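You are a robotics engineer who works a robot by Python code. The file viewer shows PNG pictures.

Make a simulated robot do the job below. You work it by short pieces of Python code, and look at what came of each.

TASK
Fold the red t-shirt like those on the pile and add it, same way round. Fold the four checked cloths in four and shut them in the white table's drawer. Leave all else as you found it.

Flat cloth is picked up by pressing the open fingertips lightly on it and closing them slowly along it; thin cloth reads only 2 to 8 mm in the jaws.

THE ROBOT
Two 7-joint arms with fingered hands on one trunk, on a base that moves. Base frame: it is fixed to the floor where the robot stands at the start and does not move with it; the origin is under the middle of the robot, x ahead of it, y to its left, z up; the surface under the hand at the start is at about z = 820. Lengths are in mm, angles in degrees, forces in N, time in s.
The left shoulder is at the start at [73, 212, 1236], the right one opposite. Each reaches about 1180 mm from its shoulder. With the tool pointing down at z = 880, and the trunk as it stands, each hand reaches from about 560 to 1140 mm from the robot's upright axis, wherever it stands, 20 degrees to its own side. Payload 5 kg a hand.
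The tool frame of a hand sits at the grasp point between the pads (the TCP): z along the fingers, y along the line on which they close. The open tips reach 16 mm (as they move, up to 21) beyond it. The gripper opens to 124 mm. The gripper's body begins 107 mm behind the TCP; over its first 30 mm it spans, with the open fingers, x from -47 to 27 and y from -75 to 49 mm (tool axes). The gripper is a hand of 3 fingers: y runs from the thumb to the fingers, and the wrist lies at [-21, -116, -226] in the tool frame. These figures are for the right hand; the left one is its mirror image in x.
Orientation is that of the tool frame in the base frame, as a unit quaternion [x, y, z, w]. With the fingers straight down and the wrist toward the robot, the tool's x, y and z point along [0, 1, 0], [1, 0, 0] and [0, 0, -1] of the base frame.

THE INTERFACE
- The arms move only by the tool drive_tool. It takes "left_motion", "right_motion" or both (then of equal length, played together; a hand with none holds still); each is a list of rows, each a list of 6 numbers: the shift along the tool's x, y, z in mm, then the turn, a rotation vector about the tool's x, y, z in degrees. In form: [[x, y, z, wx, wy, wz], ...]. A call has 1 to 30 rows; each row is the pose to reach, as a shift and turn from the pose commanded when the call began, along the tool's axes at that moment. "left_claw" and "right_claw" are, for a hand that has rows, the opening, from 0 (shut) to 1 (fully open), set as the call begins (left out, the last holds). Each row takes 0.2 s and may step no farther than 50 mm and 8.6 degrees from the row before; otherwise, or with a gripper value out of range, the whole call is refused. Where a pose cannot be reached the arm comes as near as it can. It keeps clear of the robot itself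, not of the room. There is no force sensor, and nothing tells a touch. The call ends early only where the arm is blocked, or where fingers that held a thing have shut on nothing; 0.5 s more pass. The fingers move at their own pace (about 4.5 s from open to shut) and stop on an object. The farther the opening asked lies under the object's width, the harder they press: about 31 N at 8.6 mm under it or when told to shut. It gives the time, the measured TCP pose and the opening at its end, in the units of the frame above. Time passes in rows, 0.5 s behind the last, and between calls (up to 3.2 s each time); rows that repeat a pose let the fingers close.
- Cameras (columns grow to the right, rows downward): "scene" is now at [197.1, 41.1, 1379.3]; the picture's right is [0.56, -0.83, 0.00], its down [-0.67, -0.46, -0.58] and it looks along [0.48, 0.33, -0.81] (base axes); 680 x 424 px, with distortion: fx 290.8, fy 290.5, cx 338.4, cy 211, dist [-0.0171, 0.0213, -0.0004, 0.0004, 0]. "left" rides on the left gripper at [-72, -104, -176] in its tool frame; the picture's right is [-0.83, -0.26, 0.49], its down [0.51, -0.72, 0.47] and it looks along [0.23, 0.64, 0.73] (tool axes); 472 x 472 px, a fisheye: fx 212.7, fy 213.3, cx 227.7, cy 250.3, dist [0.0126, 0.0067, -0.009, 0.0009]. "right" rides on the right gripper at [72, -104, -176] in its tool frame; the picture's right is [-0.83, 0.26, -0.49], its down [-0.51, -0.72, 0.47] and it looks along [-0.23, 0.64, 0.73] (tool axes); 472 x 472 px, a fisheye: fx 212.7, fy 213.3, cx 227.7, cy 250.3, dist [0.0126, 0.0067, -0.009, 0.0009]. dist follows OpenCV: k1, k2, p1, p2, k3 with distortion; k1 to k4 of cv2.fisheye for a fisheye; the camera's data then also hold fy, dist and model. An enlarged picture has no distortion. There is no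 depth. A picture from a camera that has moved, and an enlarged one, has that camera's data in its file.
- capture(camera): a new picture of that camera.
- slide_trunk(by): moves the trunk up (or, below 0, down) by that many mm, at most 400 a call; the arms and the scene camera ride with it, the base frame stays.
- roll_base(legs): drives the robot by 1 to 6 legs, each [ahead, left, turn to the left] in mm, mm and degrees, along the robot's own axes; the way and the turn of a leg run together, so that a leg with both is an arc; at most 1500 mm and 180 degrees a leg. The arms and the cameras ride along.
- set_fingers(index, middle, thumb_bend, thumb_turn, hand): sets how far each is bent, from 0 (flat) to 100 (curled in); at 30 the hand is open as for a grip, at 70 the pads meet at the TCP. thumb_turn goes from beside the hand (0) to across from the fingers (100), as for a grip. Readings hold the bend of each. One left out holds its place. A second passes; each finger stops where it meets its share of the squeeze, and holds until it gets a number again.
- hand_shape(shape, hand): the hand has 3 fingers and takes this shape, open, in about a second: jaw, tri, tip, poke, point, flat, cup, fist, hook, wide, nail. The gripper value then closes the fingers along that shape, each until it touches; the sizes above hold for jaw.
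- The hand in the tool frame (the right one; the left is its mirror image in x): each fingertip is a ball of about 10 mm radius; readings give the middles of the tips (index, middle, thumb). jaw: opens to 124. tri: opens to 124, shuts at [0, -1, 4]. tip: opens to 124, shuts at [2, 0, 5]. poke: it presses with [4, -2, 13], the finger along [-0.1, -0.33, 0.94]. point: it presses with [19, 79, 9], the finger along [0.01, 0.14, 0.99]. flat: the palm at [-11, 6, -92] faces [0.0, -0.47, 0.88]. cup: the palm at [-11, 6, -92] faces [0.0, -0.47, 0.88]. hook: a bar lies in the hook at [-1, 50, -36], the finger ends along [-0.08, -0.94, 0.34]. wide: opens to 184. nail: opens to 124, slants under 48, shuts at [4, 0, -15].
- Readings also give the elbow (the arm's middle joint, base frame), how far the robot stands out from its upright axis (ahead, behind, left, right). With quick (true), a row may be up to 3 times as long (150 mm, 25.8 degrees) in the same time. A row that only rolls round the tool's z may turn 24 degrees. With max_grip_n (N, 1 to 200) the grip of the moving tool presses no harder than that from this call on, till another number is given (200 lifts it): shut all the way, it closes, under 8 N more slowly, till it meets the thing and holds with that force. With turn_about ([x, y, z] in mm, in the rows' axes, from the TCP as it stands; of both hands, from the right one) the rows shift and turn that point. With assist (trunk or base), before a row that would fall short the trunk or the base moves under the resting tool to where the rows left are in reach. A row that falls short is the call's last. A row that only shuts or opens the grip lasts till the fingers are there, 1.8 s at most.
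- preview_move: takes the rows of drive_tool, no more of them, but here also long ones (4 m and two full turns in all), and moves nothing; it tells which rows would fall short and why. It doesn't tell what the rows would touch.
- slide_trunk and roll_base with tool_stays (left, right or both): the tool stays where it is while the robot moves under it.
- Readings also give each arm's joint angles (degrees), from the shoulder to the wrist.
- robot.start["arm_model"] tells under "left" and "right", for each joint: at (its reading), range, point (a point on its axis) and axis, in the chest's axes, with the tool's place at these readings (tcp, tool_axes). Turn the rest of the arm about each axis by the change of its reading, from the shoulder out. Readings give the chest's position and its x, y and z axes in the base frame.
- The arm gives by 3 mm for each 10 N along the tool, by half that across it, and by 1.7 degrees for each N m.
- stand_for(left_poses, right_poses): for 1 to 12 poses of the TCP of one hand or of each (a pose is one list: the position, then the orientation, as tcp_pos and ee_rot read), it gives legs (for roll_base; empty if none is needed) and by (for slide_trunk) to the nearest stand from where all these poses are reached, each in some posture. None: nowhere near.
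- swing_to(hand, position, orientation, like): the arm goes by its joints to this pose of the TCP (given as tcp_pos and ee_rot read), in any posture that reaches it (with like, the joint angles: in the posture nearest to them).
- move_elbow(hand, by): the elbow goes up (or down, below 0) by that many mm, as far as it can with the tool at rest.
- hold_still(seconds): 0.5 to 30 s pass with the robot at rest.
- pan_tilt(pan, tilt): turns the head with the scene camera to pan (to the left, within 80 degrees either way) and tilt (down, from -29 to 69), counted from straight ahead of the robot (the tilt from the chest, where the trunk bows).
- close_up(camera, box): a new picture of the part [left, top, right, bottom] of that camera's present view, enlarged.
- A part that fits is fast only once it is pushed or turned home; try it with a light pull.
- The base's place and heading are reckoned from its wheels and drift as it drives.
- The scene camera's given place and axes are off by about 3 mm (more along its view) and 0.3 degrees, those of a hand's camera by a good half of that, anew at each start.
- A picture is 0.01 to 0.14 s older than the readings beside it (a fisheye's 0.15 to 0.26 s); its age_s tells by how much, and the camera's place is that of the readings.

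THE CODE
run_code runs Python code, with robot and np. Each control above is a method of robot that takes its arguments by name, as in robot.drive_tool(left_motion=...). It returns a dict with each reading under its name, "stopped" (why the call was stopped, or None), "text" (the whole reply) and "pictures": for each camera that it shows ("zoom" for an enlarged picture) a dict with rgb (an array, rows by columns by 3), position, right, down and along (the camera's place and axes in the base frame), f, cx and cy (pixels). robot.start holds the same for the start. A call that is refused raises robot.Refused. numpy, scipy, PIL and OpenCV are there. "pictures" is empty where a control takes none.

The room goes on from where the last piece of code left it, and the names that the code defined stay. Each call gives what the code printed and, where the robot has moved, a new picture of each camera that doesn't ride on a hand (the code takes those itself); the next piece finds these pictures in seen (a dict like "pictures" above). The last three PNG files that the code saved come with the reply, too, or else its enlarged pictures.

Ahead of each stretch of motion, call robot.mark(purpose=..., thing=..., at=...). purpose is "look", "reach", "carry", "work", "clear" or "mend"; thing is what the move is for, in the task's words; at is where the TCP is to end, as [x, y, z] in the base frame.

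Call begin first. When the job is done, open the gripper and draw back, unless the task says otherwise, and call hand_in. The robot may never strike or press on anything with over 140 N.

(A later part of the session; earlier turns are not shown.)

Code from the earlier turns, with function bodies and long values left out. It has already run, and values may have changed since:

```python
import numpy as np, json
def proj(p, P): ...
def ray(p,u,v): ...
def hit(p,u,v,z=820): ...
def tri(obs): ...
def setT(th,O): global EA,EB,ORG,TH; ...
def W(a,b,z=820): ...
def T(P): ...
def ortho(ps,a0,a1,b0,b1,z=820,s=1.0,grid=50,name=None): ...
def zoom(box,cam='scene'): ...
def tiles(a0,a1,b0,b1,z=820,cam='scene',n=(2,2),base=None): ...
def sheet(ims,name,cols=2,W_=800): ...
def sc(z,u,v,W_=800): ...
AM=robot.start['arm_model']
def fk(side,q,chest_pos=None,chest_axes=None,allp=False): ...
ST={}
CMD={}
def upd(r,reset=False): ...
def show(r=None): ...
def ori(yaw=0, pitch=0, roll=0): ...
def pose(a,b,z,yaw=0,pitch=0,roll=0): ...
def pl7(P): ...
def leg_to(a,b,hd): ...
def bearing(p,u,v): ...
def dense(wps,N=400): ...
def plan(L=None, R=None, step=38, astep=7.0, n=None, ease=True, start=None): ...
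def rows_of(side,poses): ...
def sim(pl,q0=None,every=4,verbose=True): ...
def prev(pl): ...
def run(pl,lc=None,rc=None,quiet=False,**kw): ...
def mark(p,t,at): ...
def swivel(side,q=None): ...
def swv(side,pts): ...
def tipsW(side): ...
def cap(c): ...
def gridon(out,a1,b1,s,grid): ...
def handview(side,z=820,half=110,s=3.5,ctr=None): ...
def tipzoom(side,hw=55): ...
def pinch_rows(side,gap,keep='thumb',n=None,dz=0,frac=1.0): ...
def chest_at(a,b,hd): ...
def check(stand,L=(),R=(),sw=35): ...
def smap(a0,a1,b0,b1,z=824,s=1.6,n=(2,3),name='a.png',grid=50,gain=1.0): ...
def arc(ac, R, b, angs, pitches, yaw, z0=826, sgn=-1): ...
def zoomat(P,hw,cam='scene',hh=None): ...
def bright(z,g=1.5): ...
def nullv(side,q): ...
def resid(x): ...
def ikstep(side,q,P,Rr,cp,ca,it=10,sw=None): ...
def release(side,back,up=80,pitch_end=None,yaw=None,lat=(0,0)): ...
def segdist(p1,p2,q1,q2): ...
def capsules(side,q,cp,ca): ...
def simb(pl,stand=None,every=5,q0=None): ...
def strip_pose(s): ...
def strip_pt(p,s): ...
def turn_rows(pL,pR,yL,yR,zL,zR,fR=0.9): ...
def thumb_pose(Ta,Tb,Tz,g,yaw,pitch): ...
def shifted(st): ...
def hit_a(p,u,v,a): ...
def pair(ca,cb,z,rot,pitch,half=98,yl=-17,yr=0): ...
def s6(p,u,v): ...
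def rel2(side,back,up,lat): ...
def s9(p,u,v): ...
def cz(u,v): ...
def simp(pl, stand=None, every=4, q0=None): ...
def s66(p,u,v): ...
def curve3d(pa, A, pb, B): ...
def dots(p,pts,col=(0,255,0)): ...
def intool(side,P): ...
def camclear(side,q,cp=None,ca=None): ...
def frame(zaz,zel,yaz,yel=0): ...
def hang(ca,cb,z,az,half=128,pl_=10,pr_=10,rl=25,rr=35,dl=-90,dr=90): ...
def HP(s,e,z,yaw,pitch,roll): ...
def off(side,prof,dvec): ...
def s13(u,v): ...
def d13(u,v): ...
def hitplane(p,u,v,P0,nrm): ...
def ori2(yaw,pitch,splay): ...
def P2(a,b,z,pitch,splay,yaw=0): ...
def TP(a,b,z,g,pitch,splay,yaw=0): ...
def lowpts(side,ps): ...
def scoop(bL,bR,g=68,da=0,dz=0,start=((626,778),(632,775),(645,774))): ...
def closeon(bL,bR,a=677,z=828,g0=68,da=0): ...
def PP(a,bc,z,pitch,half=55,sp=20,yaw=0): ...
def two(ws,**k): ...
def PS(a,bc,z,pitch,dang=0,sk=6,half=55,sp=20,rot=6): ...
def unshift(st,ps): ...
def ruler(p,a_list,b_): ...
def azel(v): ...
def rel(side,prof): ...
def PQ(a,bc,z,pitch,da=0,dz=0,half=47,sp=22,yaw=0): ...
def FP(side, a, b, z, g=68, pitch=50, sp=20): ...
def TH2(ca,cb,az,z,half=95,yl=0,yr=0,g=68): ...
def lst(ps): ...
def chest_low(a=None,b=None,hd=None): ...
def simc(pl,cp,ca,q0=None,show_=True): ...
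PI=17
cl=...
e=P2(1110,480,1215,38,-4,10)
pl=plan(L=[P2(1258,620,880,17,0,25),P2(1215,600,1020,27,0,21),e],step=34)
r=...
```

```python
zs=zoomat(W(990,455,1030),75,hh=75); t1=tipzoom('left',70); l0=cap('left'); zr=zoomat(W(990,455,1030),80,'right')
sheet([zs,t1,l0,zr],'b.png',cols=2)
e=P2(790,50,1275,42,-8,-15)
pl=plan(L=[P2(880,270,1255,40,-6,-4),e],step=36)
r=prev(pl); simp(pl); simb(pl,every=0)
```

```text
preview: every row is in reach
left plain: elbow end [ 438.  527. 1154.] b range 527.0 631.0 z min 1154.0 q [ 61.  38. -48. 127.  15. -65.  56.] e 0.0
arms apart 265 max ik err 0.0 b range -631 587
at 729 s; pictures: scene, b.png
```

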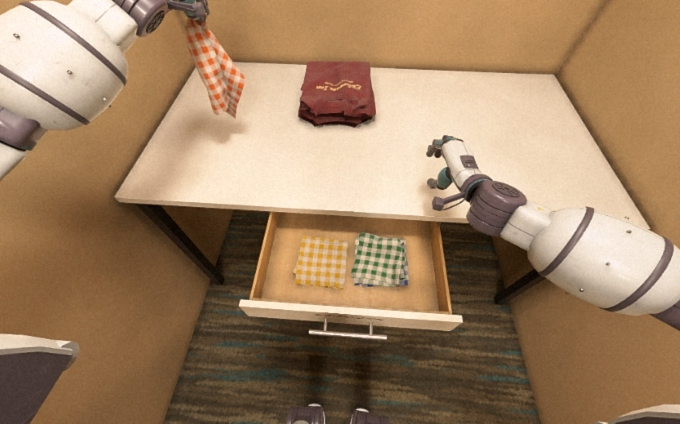

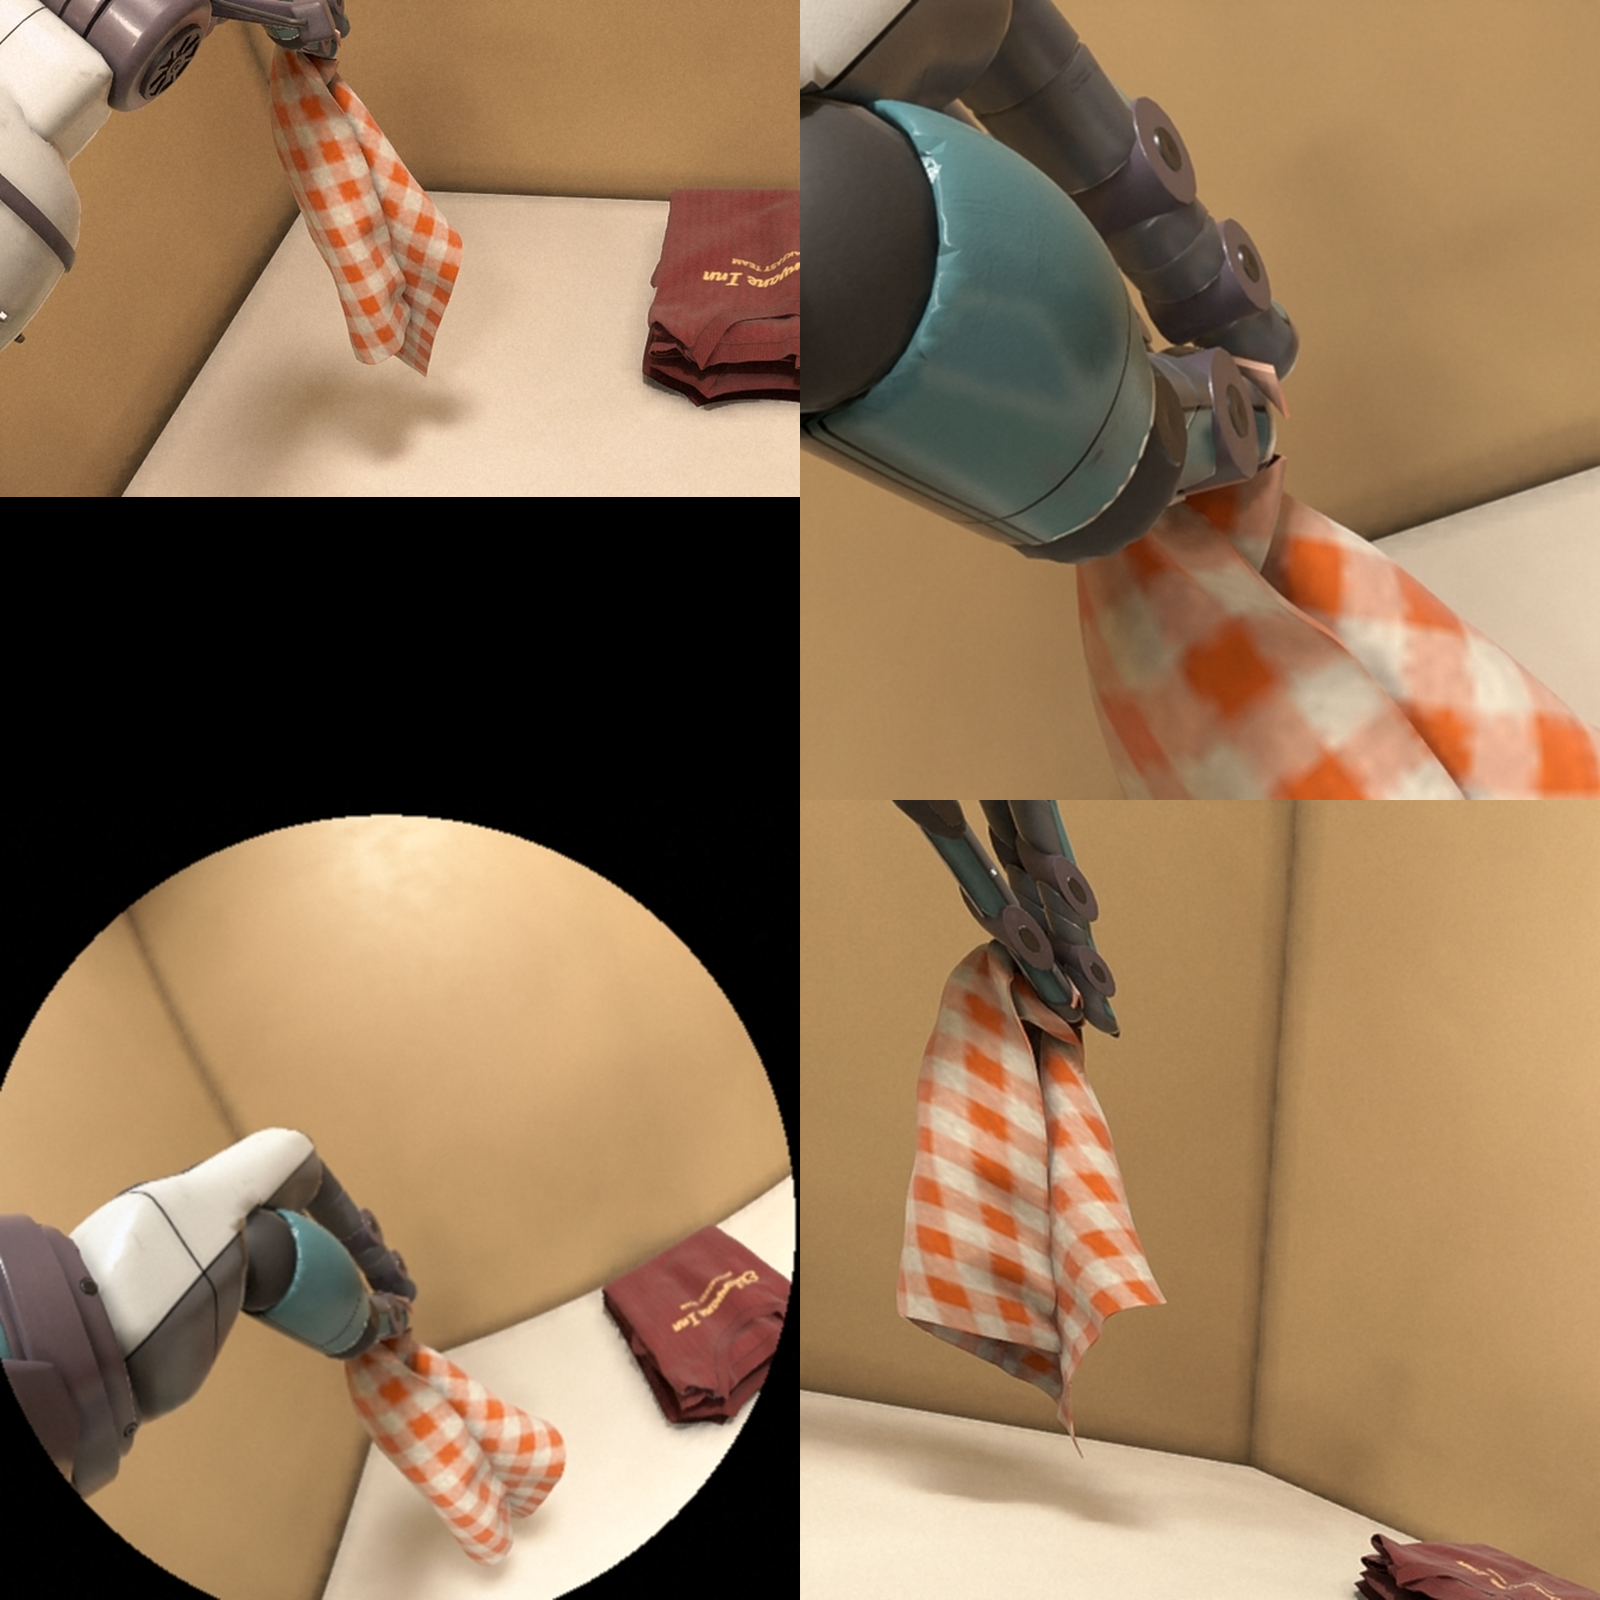

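```python
for e in (P2(790,50,1275,42,-30,-15),P2(790,50,1275,42,-45,0),P2(790,50,1275,30,-45,-15),P2(790,50,1275,42,-40,-15)):
    pl=plan(L=[e],step=36)
    r=prev(pl); q=simp(pl); print(camclear('left',q['left']),lowpts('left',e),[azel(e[1].apply(v)) for v in np.eye(3)])
print([azel(CMD['left'][1].apply(v)) for v in np.eye(3)])
print(AM['left']['range'])
for nm,a_,b_ in (('low',(427,377),(283,657)),('rlobe',(464,245),(366,503)),('mid',(400,350),(258,552))):
    X,e=tri([sc(zs,*a_),sc(zr,*b_)]); print(nm,T(X).round(),np.round(e,1))
```

```text
preview: every row is in reach
left plain: elbow end [ 398.  568. 1154.] b range 568.0 627.0 z min 1154.0 q [ 57.  44. -44. 122.  34. -39.  55.] e 0.0
(106, 0) {'wrist': array([ 621.,  231., 1335.]), 'cam': array([ 600.,  127., 1345.]), 'body': array([ 701.,  138., 1295.])} [array([ 54., -22.]), array([-15.,  42.]), array([-56., -40.])]
preview: every row is in reach
left plain: elbow end [ 378.  545. 1102.] b range 545.0 625.0 z min 1102.0 q [ 49.  40. -38. 123.  22. -38.  68.] e 0.0
(106, 0) {'wrist': array([ 607.,  225., 1305.]), 'cam': array([ 595.,  124., 1336.]), 'body': array([ 694.,  133., 1280.])} [array([ 56., -32.]), array([ 0., 42.]), array([-56., -32.])]
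preview: every row is in reach
left plain: elbow end [ 404.  577. 1176.] b range 577.0 630.0 z min 1176.0 q [ 61.  46. -45. 115.  64. -35.  46.] e 0.0
(106, 0) {'wrist': array([ 668.,  263., 1343.]), 'cam': array([ 637.,  167., 1375.]), 'body': array([ 721.,  154., 1300.])} [array([ 48., -38.]), array([-15.,  30.]), array([-78., -38.])]
preview: every row is in reach
left plain: elbow end [ 388.  583. 1164.] b range 583.0 631.0 z min 1164.0 q [ 57.  47. -46. 118.  46. -27.  51.] e 0.0
(106, 0) {'wrist': array([ 645.,  256., 1316.]), 'cam': array([ 613.,  157., 1340.]), 'body': array([ 712.,  150., 1286.])} [array([ 46., -29.]), array([-15.,  42.]), array([-66., -35.])]
[array([98., -3.]), array([10., 38.]), array([  4., -52.])]
[[-66.0, 170.0], [-23.0, 147.0], [-147.0, 147.0], [2.0, 144.0], [-164.0, 164.0], [-115.0, 115.0], [-172.0, 172.0]]
low [996. 476. 890.] [2.7 2.7]
rlobe [ 983.  387. 1051.] [6.5 6.5]
mid [956. 458. 971.] [18.6 18.6]
at 732 s; pictures: scene
```

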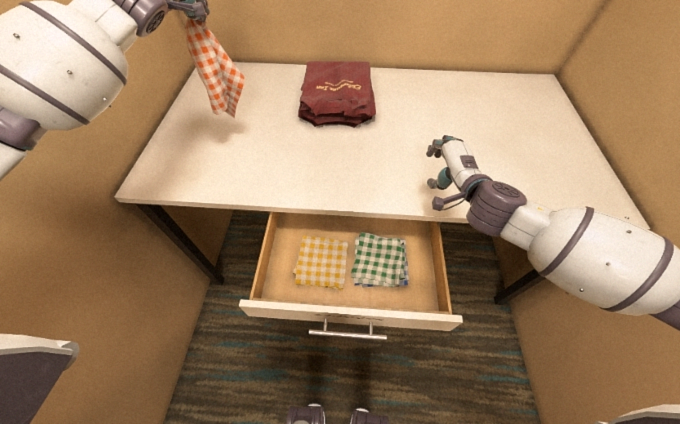

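```python
e=P2(790,60,1280,42,-30,-12)
mark('carry','orange checked cloth',e)
pl=plan(L=[P2(880,270,1250,40,-16,0),e],step=30)
r=prev(pl)
if 'every row' in r['text']: run(pl)
```

```text
preview: every row is in reach
left tcp [ 789.4   59.8 1281. ] err [-0.6 -0.2  1. ] rot err [-0.2 -0.  -0.1] gap 0.0 elb [ 395.  568. 1150.] q [56.4, 44.3, -42.7, 123.4, 30.2, -41.9, 58.6]
    tips [[-9.0, 4.0, 4.6], [18.4, 1.5, 4.5], [1.8, -8.7, 3.3]] bend [70.0, 71.0, 70.0, 100.0]
right tcp [ 765.6 -158.4  954.8] err [-0.8 -0.2  0.8] rot err [-0.2 -0.  -0. ] gap 54.7 elb [ 271. -562. 1139.] q [38.4, 57.9, -58.0, 118.7, -12.3, -45.0, 87.8]
    tips [[7.8, 37.2, 5.2], [-15.3, 37.1, 5.1], [-0.7, -38.8, 3.5]] bend [52.0, 52.0, 54.0, 100.0]
t 737.2 base [103.  37.] 0.3 out [730.0, 260.0, 620.0, 690.0] chest [  93.   39. 1375.] trunk [-556.0, 7.0] head [4.9, 55.9]
at 737 s; pictures: scene
```

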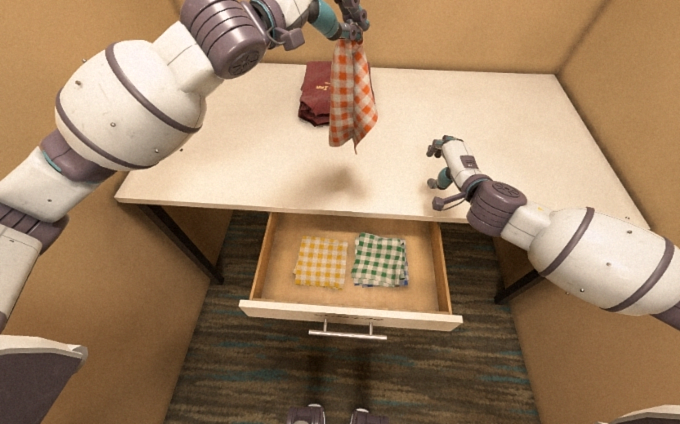

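```python
C=W(790,60,1110)
zs=zoomat(C,85,hh=85); zl=zoomat(W(790,60,1050),90,'left'); zr=zoomat(W(790,60,1060),130,'right'); r0=cap('right')
sheet([zs,zl,zr,r0],'b.png',cols=2)
```

```text
at 738 s; pictures: b.png
```

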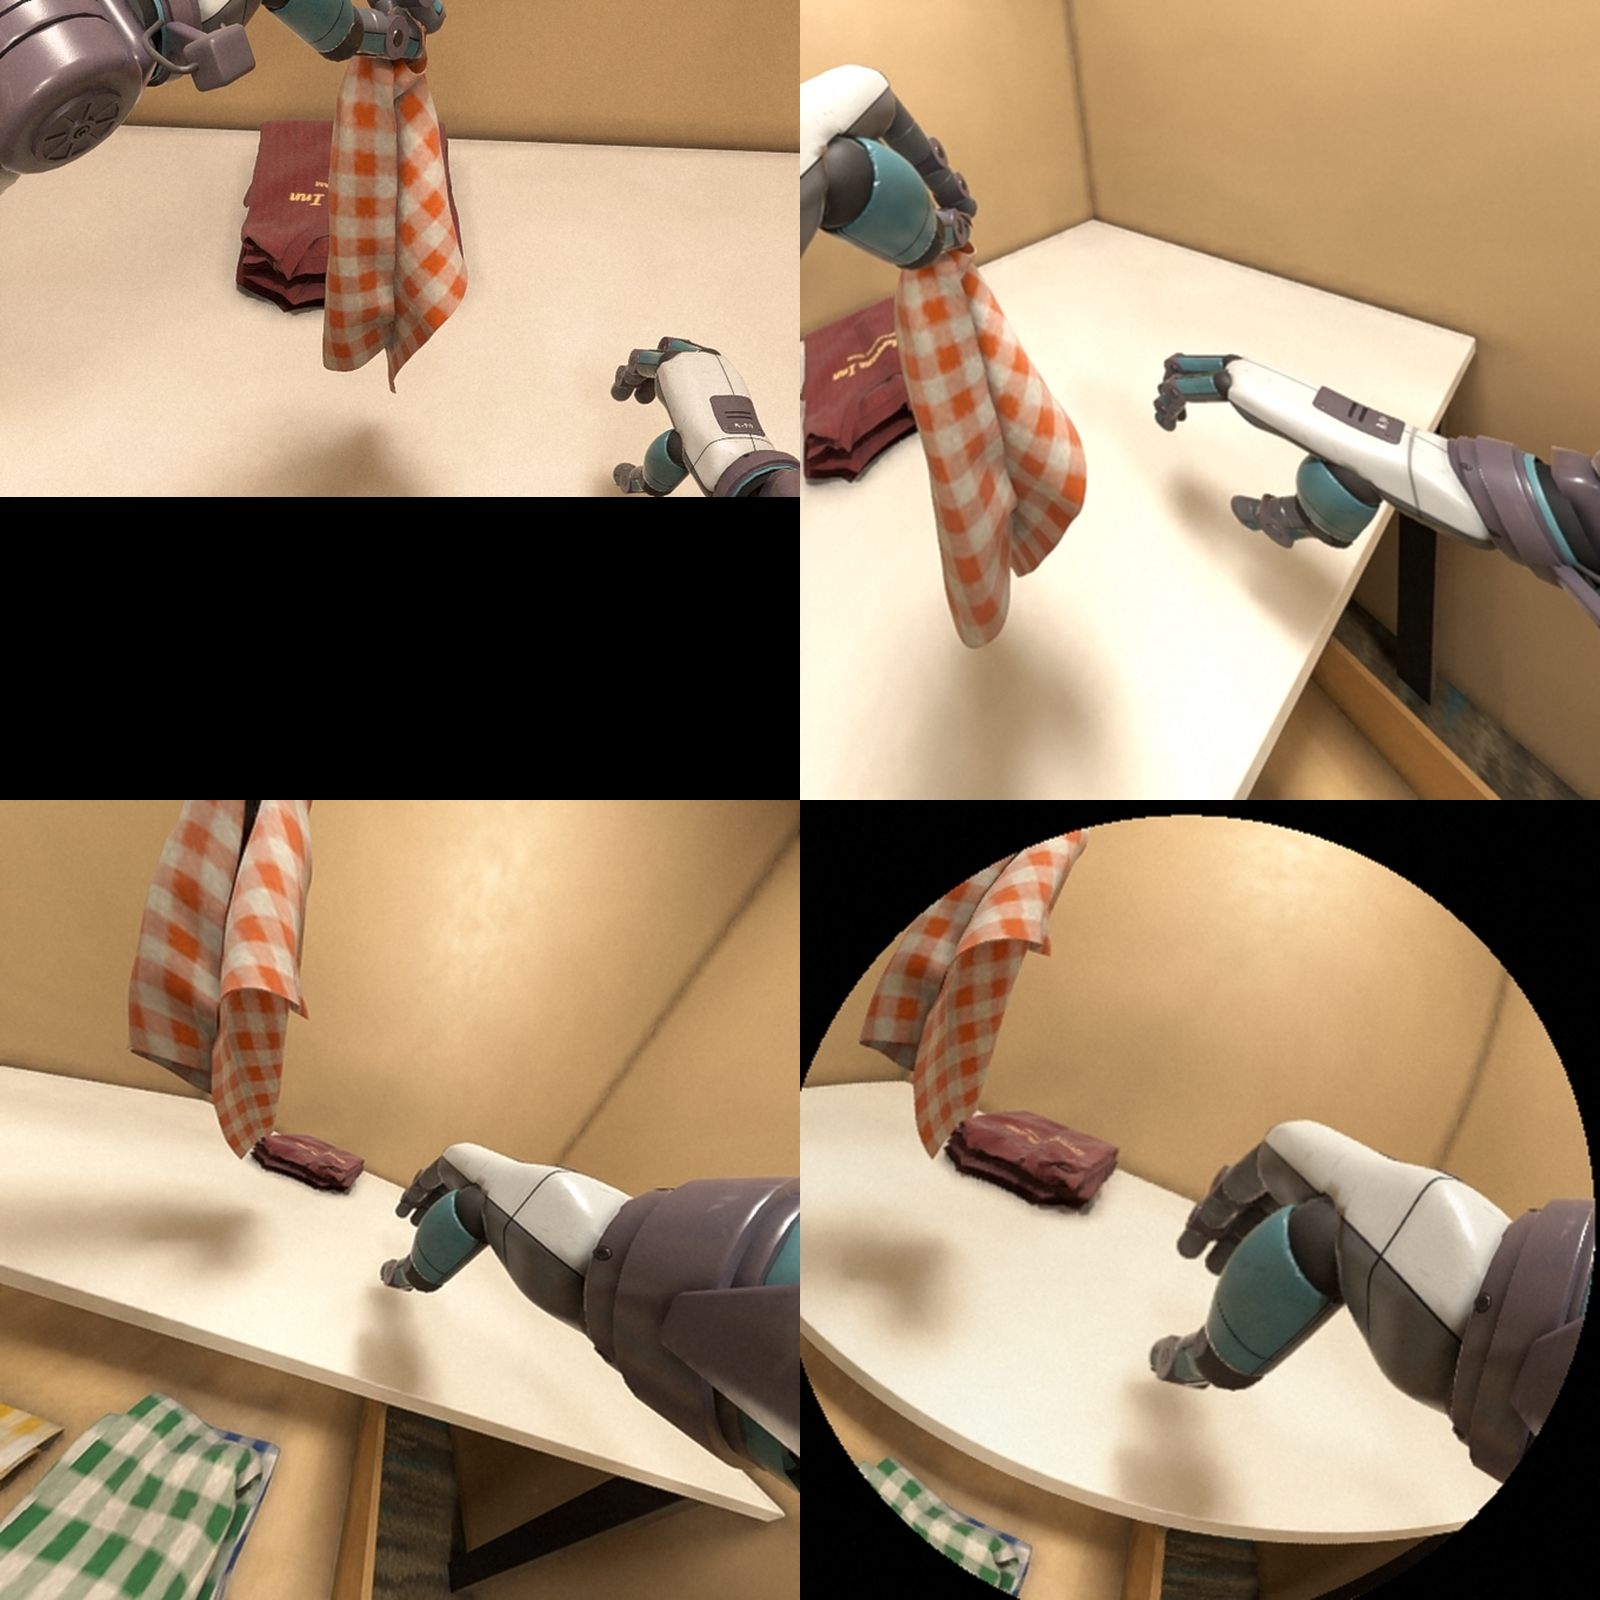

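```python
X,e=tri([sc(zs,394,393),sc(zr,242,358)]); print(T(X).round(),e)
Cl=X+np.array([0,0,35])
zs2=zoomat(Cl,32); zr2=zoomat(Cl,50,'right'); zl2=zoomat(Cl,30,'left')
sheet([zs2,zr2,zl2],'b.png',cols=2)
print(T(zs2['position']).round(),T(zr2['position']).round(),T(zl2['position']).round())
```

```text
[798.  58. 953.] [3.7278513510698112, 3.7278513510698925]
[ 212.   45. 1529.] [ 577. -124. 1059.] [ 596.  127. 1350.]
at 740 s; pictures: b.png
```

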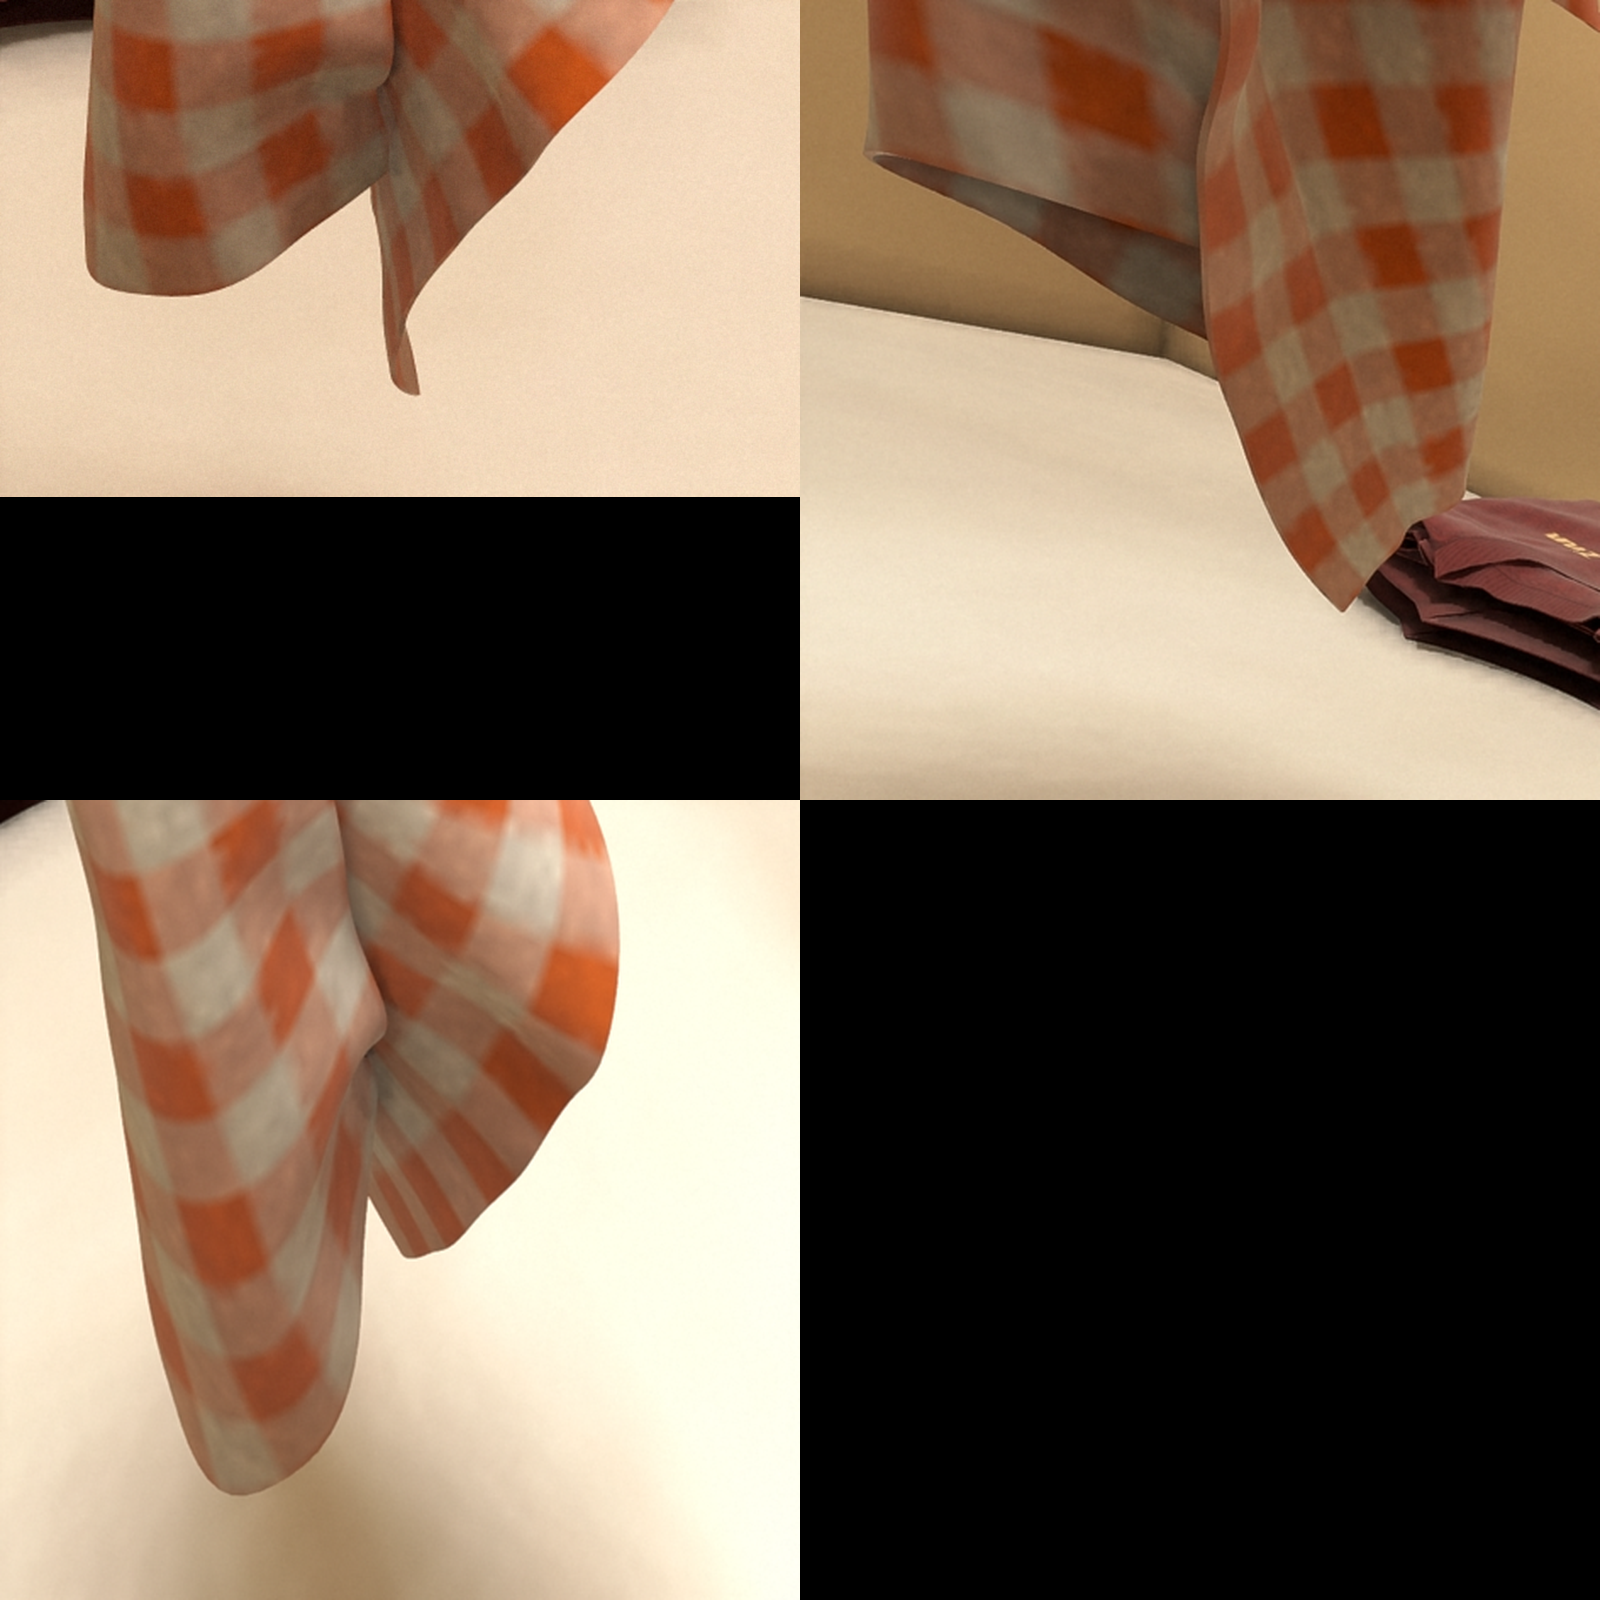

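```python
def tryit(bL,zL,D,zel,aL=800,azp=3):
    e=P2(aL,bL,zL,42,-30,-12+D)
    tip=np.array([aL+7,bL+3,zL-327]); Rr=frame(azp+D,zel,azp+D-90,0)
    g=(W(*tip)+W(0,0,22),Rr); pre=(g[0]-Rr.apply([0,0,70.]),Rr)
    print('--- bL',bL,'zL',zL,'D',D,'zel',zel,lowpts('right',g))
    pl=plan(L=[e,e],R=[pre,g]) if False else None
    pL=plan(L=[e]); qL=simp(pL); print('   cam',camclear('left',qL['left']))
    pR=plan(R=[pre,g]); qR=simp(pR); print('   cam',camclear('right',qR['right']))
    simb(pR,every=0,q0={'left':qL['left']})
    return pL,pR,qL,qR
for args in ((100,1380,35,35),(60,1380,45,35),(60,1420,45,40),(140,1400,50,35),(0,1400,35,35)):
    tryit(*args)
```

```text
--- bL 100 zL 1380 D 35 zel 35 {'wrist': array([599.,  88., 928.]), 'cam': array([ 597.,   71., 1033.]), 'body': array([ 701.,  106., 1005.])}
left plain: elbow end [ 480.  474. 1160.] b range 474.0 564.0 z min 1139.0 q [ 65.  30. -41. 129.   3. -88.  71.] e 0.0
   cam (106, 0)
right plain: elbow end [162.  18. 935.] b range -560.0 18.0 z min 897.0 q [ 10. -23.  -6.  89.  -1.  26.  87.] e 7.7
   cam (106, 8)
arms apart 229 max ik err 0.0 b range -502 544
--- bL 60 zL 1380 D 45 zel 35 {'wrist': array([605.,  12., 928.]), 'cam': array([ 606.,   -5., 1033.]), 'body': array([ 702.,   48., 1005.])}
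left plain: elbow end [ 516.  396. 1158.] b range 396.0 562.0 z min 1127.0 q [  68.   21.  -47.  125.  -11. -101.   72.] e 0.0
   cam (106, 0)
right plain: elbow end [163.  13. 933.] b range -561.0 13.0 z min 893.0 q [ 10. -23.   1.  93. -39.  25. 130.] e 0.0
   cam (106, 1)
arms apart 229 max ik err 0.0 b range -530 466
--- bL 60 zL 1420 D 45 zel 40 {'wrist': array([614.,  22., 954.]), 'cam': array([ 609.,   -2., 1057.]), 'body': array([ 706.,   52., 1039.])}
left plain: elbow end [ 534.  395. 1195.] b range 395.0 562.0 z min 1137.0 q [  73.   20.  -47.  124.   -7. -103.   72.] e 0.0
   cam (106, 0)
right plain: elbow end [172.  14. 935.] b range -561.0 14.0 z min 893.0 q [ 12. -23.  -0.  94. -33.  25. 128.] e 3.6
   cam (106, 2)
arms apart 229 max ik err 0.0 b range -538 465
--- bL 140 zL 1400 D 50 zel 35 {'wrist': array([610.,  75., 948.]), 'cam': array([ 612.,   57., 1053.]), 'body': array([ 703.,  119., 1025.])}
left plain: elbow end [ 501.  451. 1177.] b range 451.0 565.0 z min 1136.0 q [  69.   28.  -43.  128.   -7. -103.   72.] e 0.0
   cam (106, 0)
right plain: elbow end [171.  17. 936.] b range -560.0 17.0 z min 893.0 q [ 12. -23.  -6.  91. -36.  22. 127.] e 4.7
   cam (106, 0)
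arms apart 229 max ik err 0.0 b range -504 521
--- bL 0 zL 1400 D 35 zel 35 {'wrist': array([599., -12., 948.]), 'cam': array([ 597.,  -29., 1053.]), 'body': array([ 701.,    6., 1025.])}
left plain: elbow end [ 530.  377. 1175.] b range 377.0 558.0 z min 1135.0 q [ 70.  18. -47. 124.  -4. -95.  71.] e 0.0
   cam (106, 0)
right plain: elbow end [158.  12. 932.] b range -561.0 12.0 z min 893.0 q [ 10. -23.   3.  97. -26.  21. 116.] e 5.6
   cam (106, 0)
arms apart 229 max ik err 0.0 b range -537 447
at 740 s; pictures: none, as the robot has not moved
```

```python
def selfmotion(side,ps,q0,n=40,st=6):
    cp,ca=ST['chest position'],ST['chest axes']; out=[]
    q,e,pts=ikstep(side,q0,ps[0],ps[1],cp,ca,it=60)
    def fix(q):
        for _ in range(4): q,e,pts=ikstep(side,q,ps[0],ps[1],cp,ca,it=3)
        return q,e,pts
    q,e,pts=fix(q)
    for sg in(1,-1):
        qq=q.copy(); last=None; L=[]
        for i in range(n):
            tcp,Rt,pts,axs=fk(side,qq,cp,ca,True); J=np.vstack([np.cross(axs,tcp-pts).T/300,axs.T]); nv=np.linalg.svd(J)[2][-1]
            if last is None: nv*=sg
            elif nv@last<0: nv=-nv
            last=nv; q2,e,pts=fix(qq+nv*st)
            if e>2 or np.linalg.norm(q2-qq)<st*0.3: break
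            qq=q2; L.append((qq.copy(),T(pts[3])))
        out=(L[::-1]+[(q,T(fk(side,q,cp,ca,True)[2][3]))]) if sg==1 else out+L
    return out
for nm,g in (('old',(W(800,-20,1000),frame(50,-8,-40,4))),('new35',(W(807,63,1075),frame(45,35,-45,0))),('new45r',(W(807,0,1100),frame(45,45,-45,0))),('new35 tilt',(W(807,0,1100),frame(45,35,-45,20)))):
    print(nm)
    for q,E in selfmotion('right',g,[30,25,-40,110,-40,-50,150])[::4]: print('  ',q.round(),E.round())
print(AM['right']['range'])
```

```text
old
   [ 36.  43. -60. 110. -43. -44. 172.] [ 303. -474. 1050.]
   [ 26.  37. -47. 110. -40. -37. 160.] [ 260. -441. 1002.]
   [ 19.  30. -35. 110. -34. -30. 145.] [ 219. -392.  959.]
   [ 14.  22. -26. 110. -25. -26. 128.] [ 188. -339.  928.]
   [ 11.  15. -19. 110. -13. -23. 110.] [ 167. -288.  910.]
   [  9.   9. -13. 110.  -0. -22.  91.] [ 152. -239.  899.]
   [  8.   2.  -8. 110.  12. -23.  73.] [ 142. -187.  894.]
   [  7.  -5.  -2. 110.  24. -26.  54.] [ 137. -129.  895.]
   [  7. -14.   5. 110.  34. -30.  36.] [138. -60. 907.]
   [  9. -23.  12. 110.  40. -36.  22.] [149.   7. 929.]
new35
   [ 33.  23. -56.  93. -92. -56. 172.] [ 319. -332.  969.]
new45r
   [ 37.  29. -61.  92. -94. -65. 172.] [ 336. -378. 1000.]
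new35 tilt
   [ 38.  30. -62.  93. -95. -66. 172.] [ 342. -384. 1006.]
[[-66.0, 170.0], [-23.0, 147.0], [-147.0, 147.0], [2.0, 144.0], [-164.0, 164.0], [-115.0, 115.0], [-172.0, 172.0]]
at 740 s; pictures: none, as the robot has not moved
```

```python
for nm,g in (('el35',(W(807,63,1075),frame(45,35,-45,0))),('el25',(W(807,20,1100),frame(45,25,-45,0))),('el35 az60',(W(807,20,1100),frame(60,35,-30,0))),('el35 az35',(W(807,-40,1100),frame(35,35,-55,0))),('el35 tilt',(W(807,0,1100),frame(45,35,-45,20)))):
    print(nm)
    for seed in ([15,10,-25,95,-70,-40,140],):
        for q,E in selfmotion('right',g,seed)[::4]: print('  ',q.round(),E.round())
q=np.array([0,0,0,90,0,0,0.]); tcp,Rt,pts,axs=fk('right',q,ST['chest position'],ST['chest axes'],True)
d=pts[5]-pts[3]; print('neutral in tool',(Rt.T@d/np.linalg.norm(d)).round(2),np.linalg.norm(d),np.linalg.norm(pts[3]-pts[1]), (Rt.T@(pts[5]-tcp)).round())
```

```text
el35
   [ 33.  23. -56.  93. -92. -56. 172.] [ 319. -332.  969.]
el25
   [ 17.  14. -30. 104. -89. -28. 172.] [ 217. -275.  915.]
el35 az60
   [  96.   19. -147.   97.  134.  102.   81.] [ 572. -308. 1325.]
   [  89.   27. -133.   97.  124.   93.   73.] [ 541. -367. 1273.]
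   [  79.   33. -118.   97.  114.   83.   68.] [ 502. -408. 1215.]
   [  68.   37. -102.   97.  107.   73.   64.] [ 457. -429. 1157.]
   [ 56.  37. -85.  97.  99.  63.  62.] [ 411. -433. 1100.]
   [ 44.  35. -69.  97.  91.  52.  60.] [ 363. -420. 1045.]
   [ 34.  30. -54.  97.  82.  42.  61.] [ 314. -389.  993.]
   [ 25.  24. -40.  97.  69.  31.  66.] [ 270. -342.  951.]
   [ 20.  17. -30.  97.  54.  23.  75.] [ 238. -292.  925.]
   [ 17.  11. -24.  97.  36.  19.  88.] [ 218. -252.  911.]
   [ 16.   7. -19.  97.  18.  17. 103.] [ 206. -219.  904.]
   [ 14.   3. -15.  97.   1.  16. 118.] [ 197. -190.  900.]
   [ 14.  -1. -11.  97. -17.  16. 133.] [ 190. -161.  899.]
   [ 13.  -5.  -7.  97. -35.  19. 147.] [ 184. -126.  900.]
   [ 12. -11.  -1.  97. -53.  23. 160.] [180. -80. 906.]
   [ 13. -20.   7.  97. -69.  31. 170.] [182. -17. 924.]
el35 az35
   [ 26.  26. -45.  99. -91. -55. 172.] [ 271. -357.  958.]
el35 tilt
   [ 38.  30. -62.  93. -95. -66. 172.] [ 342. -384. 1006.]
neutral in tool [-0.    0.54  0.84] 443.0396608158462 479.7343192148869 [ -21. -116. -225.]
at 740 s; pictures: none, as the robot has not moved
```

```python
def trace(side,pl,q0=None,every=3,pref=False):
    cp,ca=ST['chest position'],ST['chest axes']; q=ST[side+'_joint angles'] if q0 is None else q0
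    for i,(P,Rr) in enumerate(pl[side]):
        if pref: q,e,pts=ikstep(side,q,P,Rr,cp,ca,it=5)
        for _ in range(3): q,e,pts=ikstep(side,q,P,Rr,cp,ca,it=3)
        if i%every==0 or i==len(pl[side])-1: print('  ',i,T(P).round(),'elb',T(pts[3]).round(),q.round(),'e',round(e,1),'cam',camclear(side,q))
    return q
print([azel(CMD['right'][1].apply(v)) for v in np.eye(3)])
eL=P2(800,130,1400,38,-4,22); pL=plan(L=[eL]); qL=trace('left',pL,every=5)
Rg=frame(67,32,-23,0); g=(W(806,150,1095),Rg); pre=(g[0]-Rg.apply([0,0,70.]),Rg)
mid=(W(760,-40,1000),frame(80,-35,-5,12))
pR=plan(R=[mid,pre,g])
for pf in (False,True):
    print('pref',pf); qR=trace('right',pR,pref=pf)
    hold=P2(790,-20,1275,42,20,15)
    pB=plan(R=[(W(800,80,1200),frame(78,-10,-10,12)),hold],start={'right':g})
    trace('right',pB,q0=qR,pref=pf)
```

```text
[array([96., 10.]), array([-0., 32.]), array([ 22., -56.])]
   0 [ 790.   63. 1285.] elb [ 398.  565. 1151.] [ 57.  44. -42. 124.  29. -45.  59.] e 0.0 cam (106, 0)
   5 [ 795.   95. 1340.] elb [ 465.  516. 1184.] [ 67.  36. -44. 128.  16. -82.  65.] e 0.0 cam (106, 0)
   10 [ 800.  127. 1395.] elb [ 531.  453. 1256.] [  80.   28.  -51.  123.    6. -111.   64.] e 0.0 cam (106, 0)
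   11 [ 800.  130. 1400.] elb [ 535.  448. 1263.] [  81.   28.  -52.  122.    5. -113.   63.] e 0.0 cam (106, 0)
pref False
   0 [ 766. -153.  956.] elb [ 273. -561. 1140.] [ 39.  58. -58. 119. -10. -44.  88.] e 0.0 cam (106, 0)
   3 [ 764. -133.  963.] elb [ 278. -561. 1143.] [ 40.  58. -58. 118.  -5. -40.  90.] e 0.0 cam (106, 0)
   6 [ 762. -106.  974.] elb [ 287. -560. 1147.] [ 42.  58. -58. 117.   4. -35.  91.] e 0.0 cam (106, 0)
   9 [760. -69. 989.] elb [ 302. -555. 1152.] [ 45.  57. -60. 115.  16. -26.  93.] e 0.0 cam (106, 0)
   12 [ 760.  -26. 1006.] elb [ 306. -537. 1126.] [ 43.  53. -58. 111.  22. -14.  98.] e 0.0 cam (106, 0)
   15 [ 764.   12. 1020.] elb [ 259. -464. 1020.] [ 27.  40. -41. 107.  16.  -5. 103.] e 0.0 cam (106, 0)
   18 [ 771.   47. 1034.] elb [ 225. -362.  946.] [ 19.  26. -32. 101.  15.   6. 104.] e 0.0 cam (106, 0)
   21 [ 779.   80. 1050.] elb [ 212. -265.  912.] [ 17.  13. -28.  96.  17.  15. 103.] e 0.0 cam (106, 0)
   24 [ 788.  110. 1067.] elb [ 217. -211.  905.] [ 17.   7. -27.  93.  17.  18. 102.] e 0.0 cam (106, 0)
   27 [ 799.  136. 1085.] elb [ 231. -187.  907.] [ 19.   4. -27.  92.  17.  15. 101.] e 0.0 cam (106, 0)
   29 [ 806.  150. 1095.] elb [ 238. -173.  909.] [ 20.   2. -27.  92.  16.  14. 100.] e 0.0 cam (106, 0)
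   0 [ 806.  147. 1101.] elb [ 241. -183.  910.] [ 20.   3. -27.  93.  16.  12. 100.] e 0.0 cam (106, 0)
   3 [ 805.  135. 1121.] elb [ 254. -225.  916.] [ 22.   8. -28.  99.  16.   4. 100.] e 0.0 cam (106, 0)
   6 [ 803.  116. 1153.] elb [ 288. -300.  944.] [ 27.  18. -31. 106.  16.  -7. 101.] e 0.0 cam (106, 0)
   9 [ 801.   89. 1190.] elb [ 348. -409. 1027.] [ 39.  32. -39. 112.  23. -20. 101.] e 0.0 cam (106, 0)
   12 [ 798.   56. 1223.] elb [ 379. -475. 1111.] [ 50.  42. -46. 117.  25. -28.  94.] e 0.0 cam (106, 0)
   15 [ 795.   26. 1249.] elb [ 389. -511. 1172.] [ 59.  48. -51. 121.  25. -34.  85.] e 0.0 cam (106, 0)
   18 [ 792.    2. 1265.] elb [ 390. -531. 1210.] [ 64.  52. -55. 123.  25. -38.  77.] e 0.0 cam (106, 0)
   21 [ 791.  -13. 1272.] elb [ 388. -540. 1230.] [ 68.  54. -57. 125.  24. -40.  72.] e 0.0 cam (106, 0)
   23 [ 790.  -20. 1275.] elb [ 387. -544. 1239.] [ 69.  55. -58. 125.  24. -41.  69.] e 0.0 cam (106, 0)
pref True
   0 [ 766. -153.  956.] elb [ 257. -551. 1114.] [ 33.  56. -50. 119.  -8. -43.  82.] e 0.0 cam (106, 0)
   3 [ 764. -133.  963.] elb [ 218. -500. 1037.] [ 21.  45. -31. 118.   8. -41.  61.] e 0.0 cam (106, 0)
   6 [ 762. -106.  974.] elb [ 213. -465. 1005.] [ 19.  39. -24. 117.  23. -41.  51.] e 0.0 cam (106, 0)
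   9 [760. -69. 989.] elb [ 238. -477. 1023.] [ 23.  42. -28. 115.  37. -36.  54.] e 0.0 cam (106, 0)
   12 [ 760.  -26. 1006.] elb [ 254. -478. 1029.] [ 26.  42. -33. 111.  51. -25.  57.] e 0.0 cam (106, 0)
   15 [ 764.   12. 1020.] elb [ 238. -436.  991.] [ 22.  36. -34. 107.  57.  -9.  58.] e 0.0 cam (106, 0)
   18 [ 771.   47. 1034.] elb [ 287. -436. 1010.] [ 31.  37. -52. 101.  79.  19.  52.] e 0.0 cam (106, 0)
   21 [ 779.   80. 1050.] elb [ 310. -384.  989.] [ 33.  30. -57.  96.  75.  34.  62.] e 0.0 cam (106, 8)
   24 [ 788.  110. 1067.] elb [ 327. -346.  979.] [ 35.  25. -58.  93.  77.  38.  63.] e 0.0 cam (105, 16)
   27 [ 799.  136. 1085.] elb [ 342. -326.  979.] [ 36.  22. -58.  92.  80.  37.  60.] e 0.0 cam (106, 11)
   29 [ 806.  150. 1095.] elb [ 350. -314.  980.] [ 37.  21. -58.  92.  81.  36.  58.] e 0.0 cam (106, 9)
   0 [ 806.  147. 1101.] elb [ 350. -323.  983.] [ 37.  22. -57.  93.  83.  34.  55.] e 0.0 cam (106, 5)
   3 [ 805.  135. 1121.] elb [ 349. -352.  994.] [ 38.  26. -55.  99.  91.  27.  43.] e 0.0 cam (106, 0)
   6 [ 803.  116. 1153.] elb [ 362. -403. 1032.] [ 42.  32. -55. 106. 118.  20.  15.] e 0.0 cam (106, 0)
   9 [ 801.   89. 1190.] elb [ 400. -479. 1139.] [ 57.  44. -64. 112. 159.  20. -21.] e 0.0 cam (106, 0)
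   12 [ 798.   56. 1223.] elb [ 427. -527. 1291.] [ 84.  52. -89. 117. 164.  26. -26.] e 4.0 cam (106, 0)
   15 [ 795.   26. 1249.] elb [ 425. -536. 1411.] [ 108.   53. -112.  121.  164.   30.  -30.] e 7.5 cam (106, 0)
   18 [ 792.    2. 1265.] elb [ 415. -527. 1493.] [ 124.   51. -127.  123.  164.   34.  -34.] e 7.4 cam (106, 0)
   21 [ 791.  -13. 1272.] elb [ 406. -516. 1537.] [ 133.   49. -135.  125.  164.   36.  -37.] e 6.9 cam (106, 0)
   23 [ 790.  -20. 1275.] elb [ 402. -511. 1555.] [ 136.   48. -138.  125.  164.   37.  -39.] e 6.9 cam (106, 0)
at 740 s; pictures: none, as the robot has not moved
```

```python
eL=P2(860,150,1365,44,-4,15); pL=plan(L=[eL],step=22,astep=4.5); qL=trace('left',pL,every=6)
r=prev(pL)
if 'every row' in r['text'] and abs(qL[5])<104:
    mark('carry','orange checked cloth',eL); run(pL)
```

```text
0 [ 792.   62. 1282.] elb [ 397.  567. 1151.] [ 57.  44. -43. 124.  29. -43.  59.] e 0.0 cam (106, 0)
   6 [ 816.   93. 1311.] elb [ 429.  541. 1160.] [ 61.  40. -42. 125.  18. -63.  62.] e 0.0 cam (106, 0)
   12 [ 850.  137. 1352.] elb [ 485.  495. 1196.] [ 70.  34. -47. 122.   4. -88.  61.] e 0.0 cam (106, 0)
   16 [ 860.  150. 1365.] elb [ 501.  481. 1211.] [ 73.  32. -49. 119.   0. -94.  60.] e 0.0 cam (106, 0)
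preview: every row is in reach
left tcp [ 859.5  150.1 1365.7] err [-0.5  0.1  0.7] rot err [ 0.1 -0.  -0.1] gap 0.0 elb [ 500.  480. 1209.] q [72.6, 31.6, -48.9, 119.2, -0.1, -93.8, 60.1]
    tips [[-9.0, 4.0, 4.6], [18.3, 1.4, 3.8], [1.8, -8.7, 3.3]] bend [70.0, 71.0, 70.0, 100.0]
right tcp [ 765.6 -158.5  954.5] err [-0.8 -0.3  0.5] rot err [0. 0. 0.] gap 54.7 elb [ 271. -562. 1139.] q [38.4, 57.9, -58.0, 118.6, -12.4, -45.0, 87.8]
    tips [[7.8, 37.2, 5.2], [-15.3, 37.1, 5.1], [-0.7, -38.8, 3.5]] bend [52.0, 52.0, 54.0, 100.0]
t 743.5 base [103.  37.] 0.3 out [780.0, 260.0, 530.0, 690.0] chest [  93.   38. 1376.] trunk [-556.0, 7.0] head [4.9, 55.9]
at 744 s; pictures: scene
```

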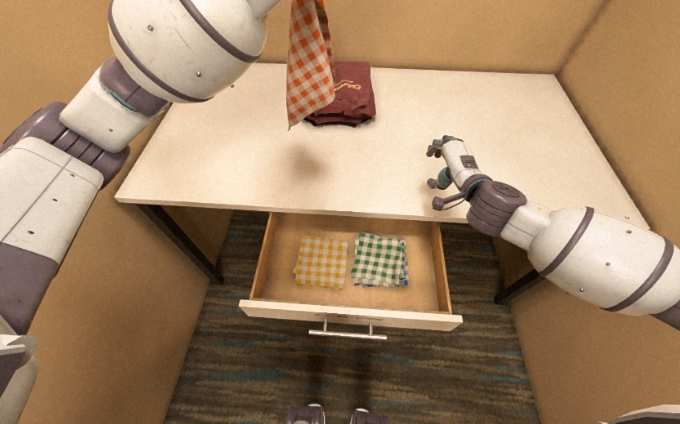

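```python
Cl=W(866,168,1075)
zs2=zoomat(Cl,40); zr2=zoomat(Cl,45,'right'); zl2=zoomat(Cl,40,'left')
sheet([zs2,zr2,zl2],'b.png',cols=2)
```

```text
at 745 s; pictures: b.png
```

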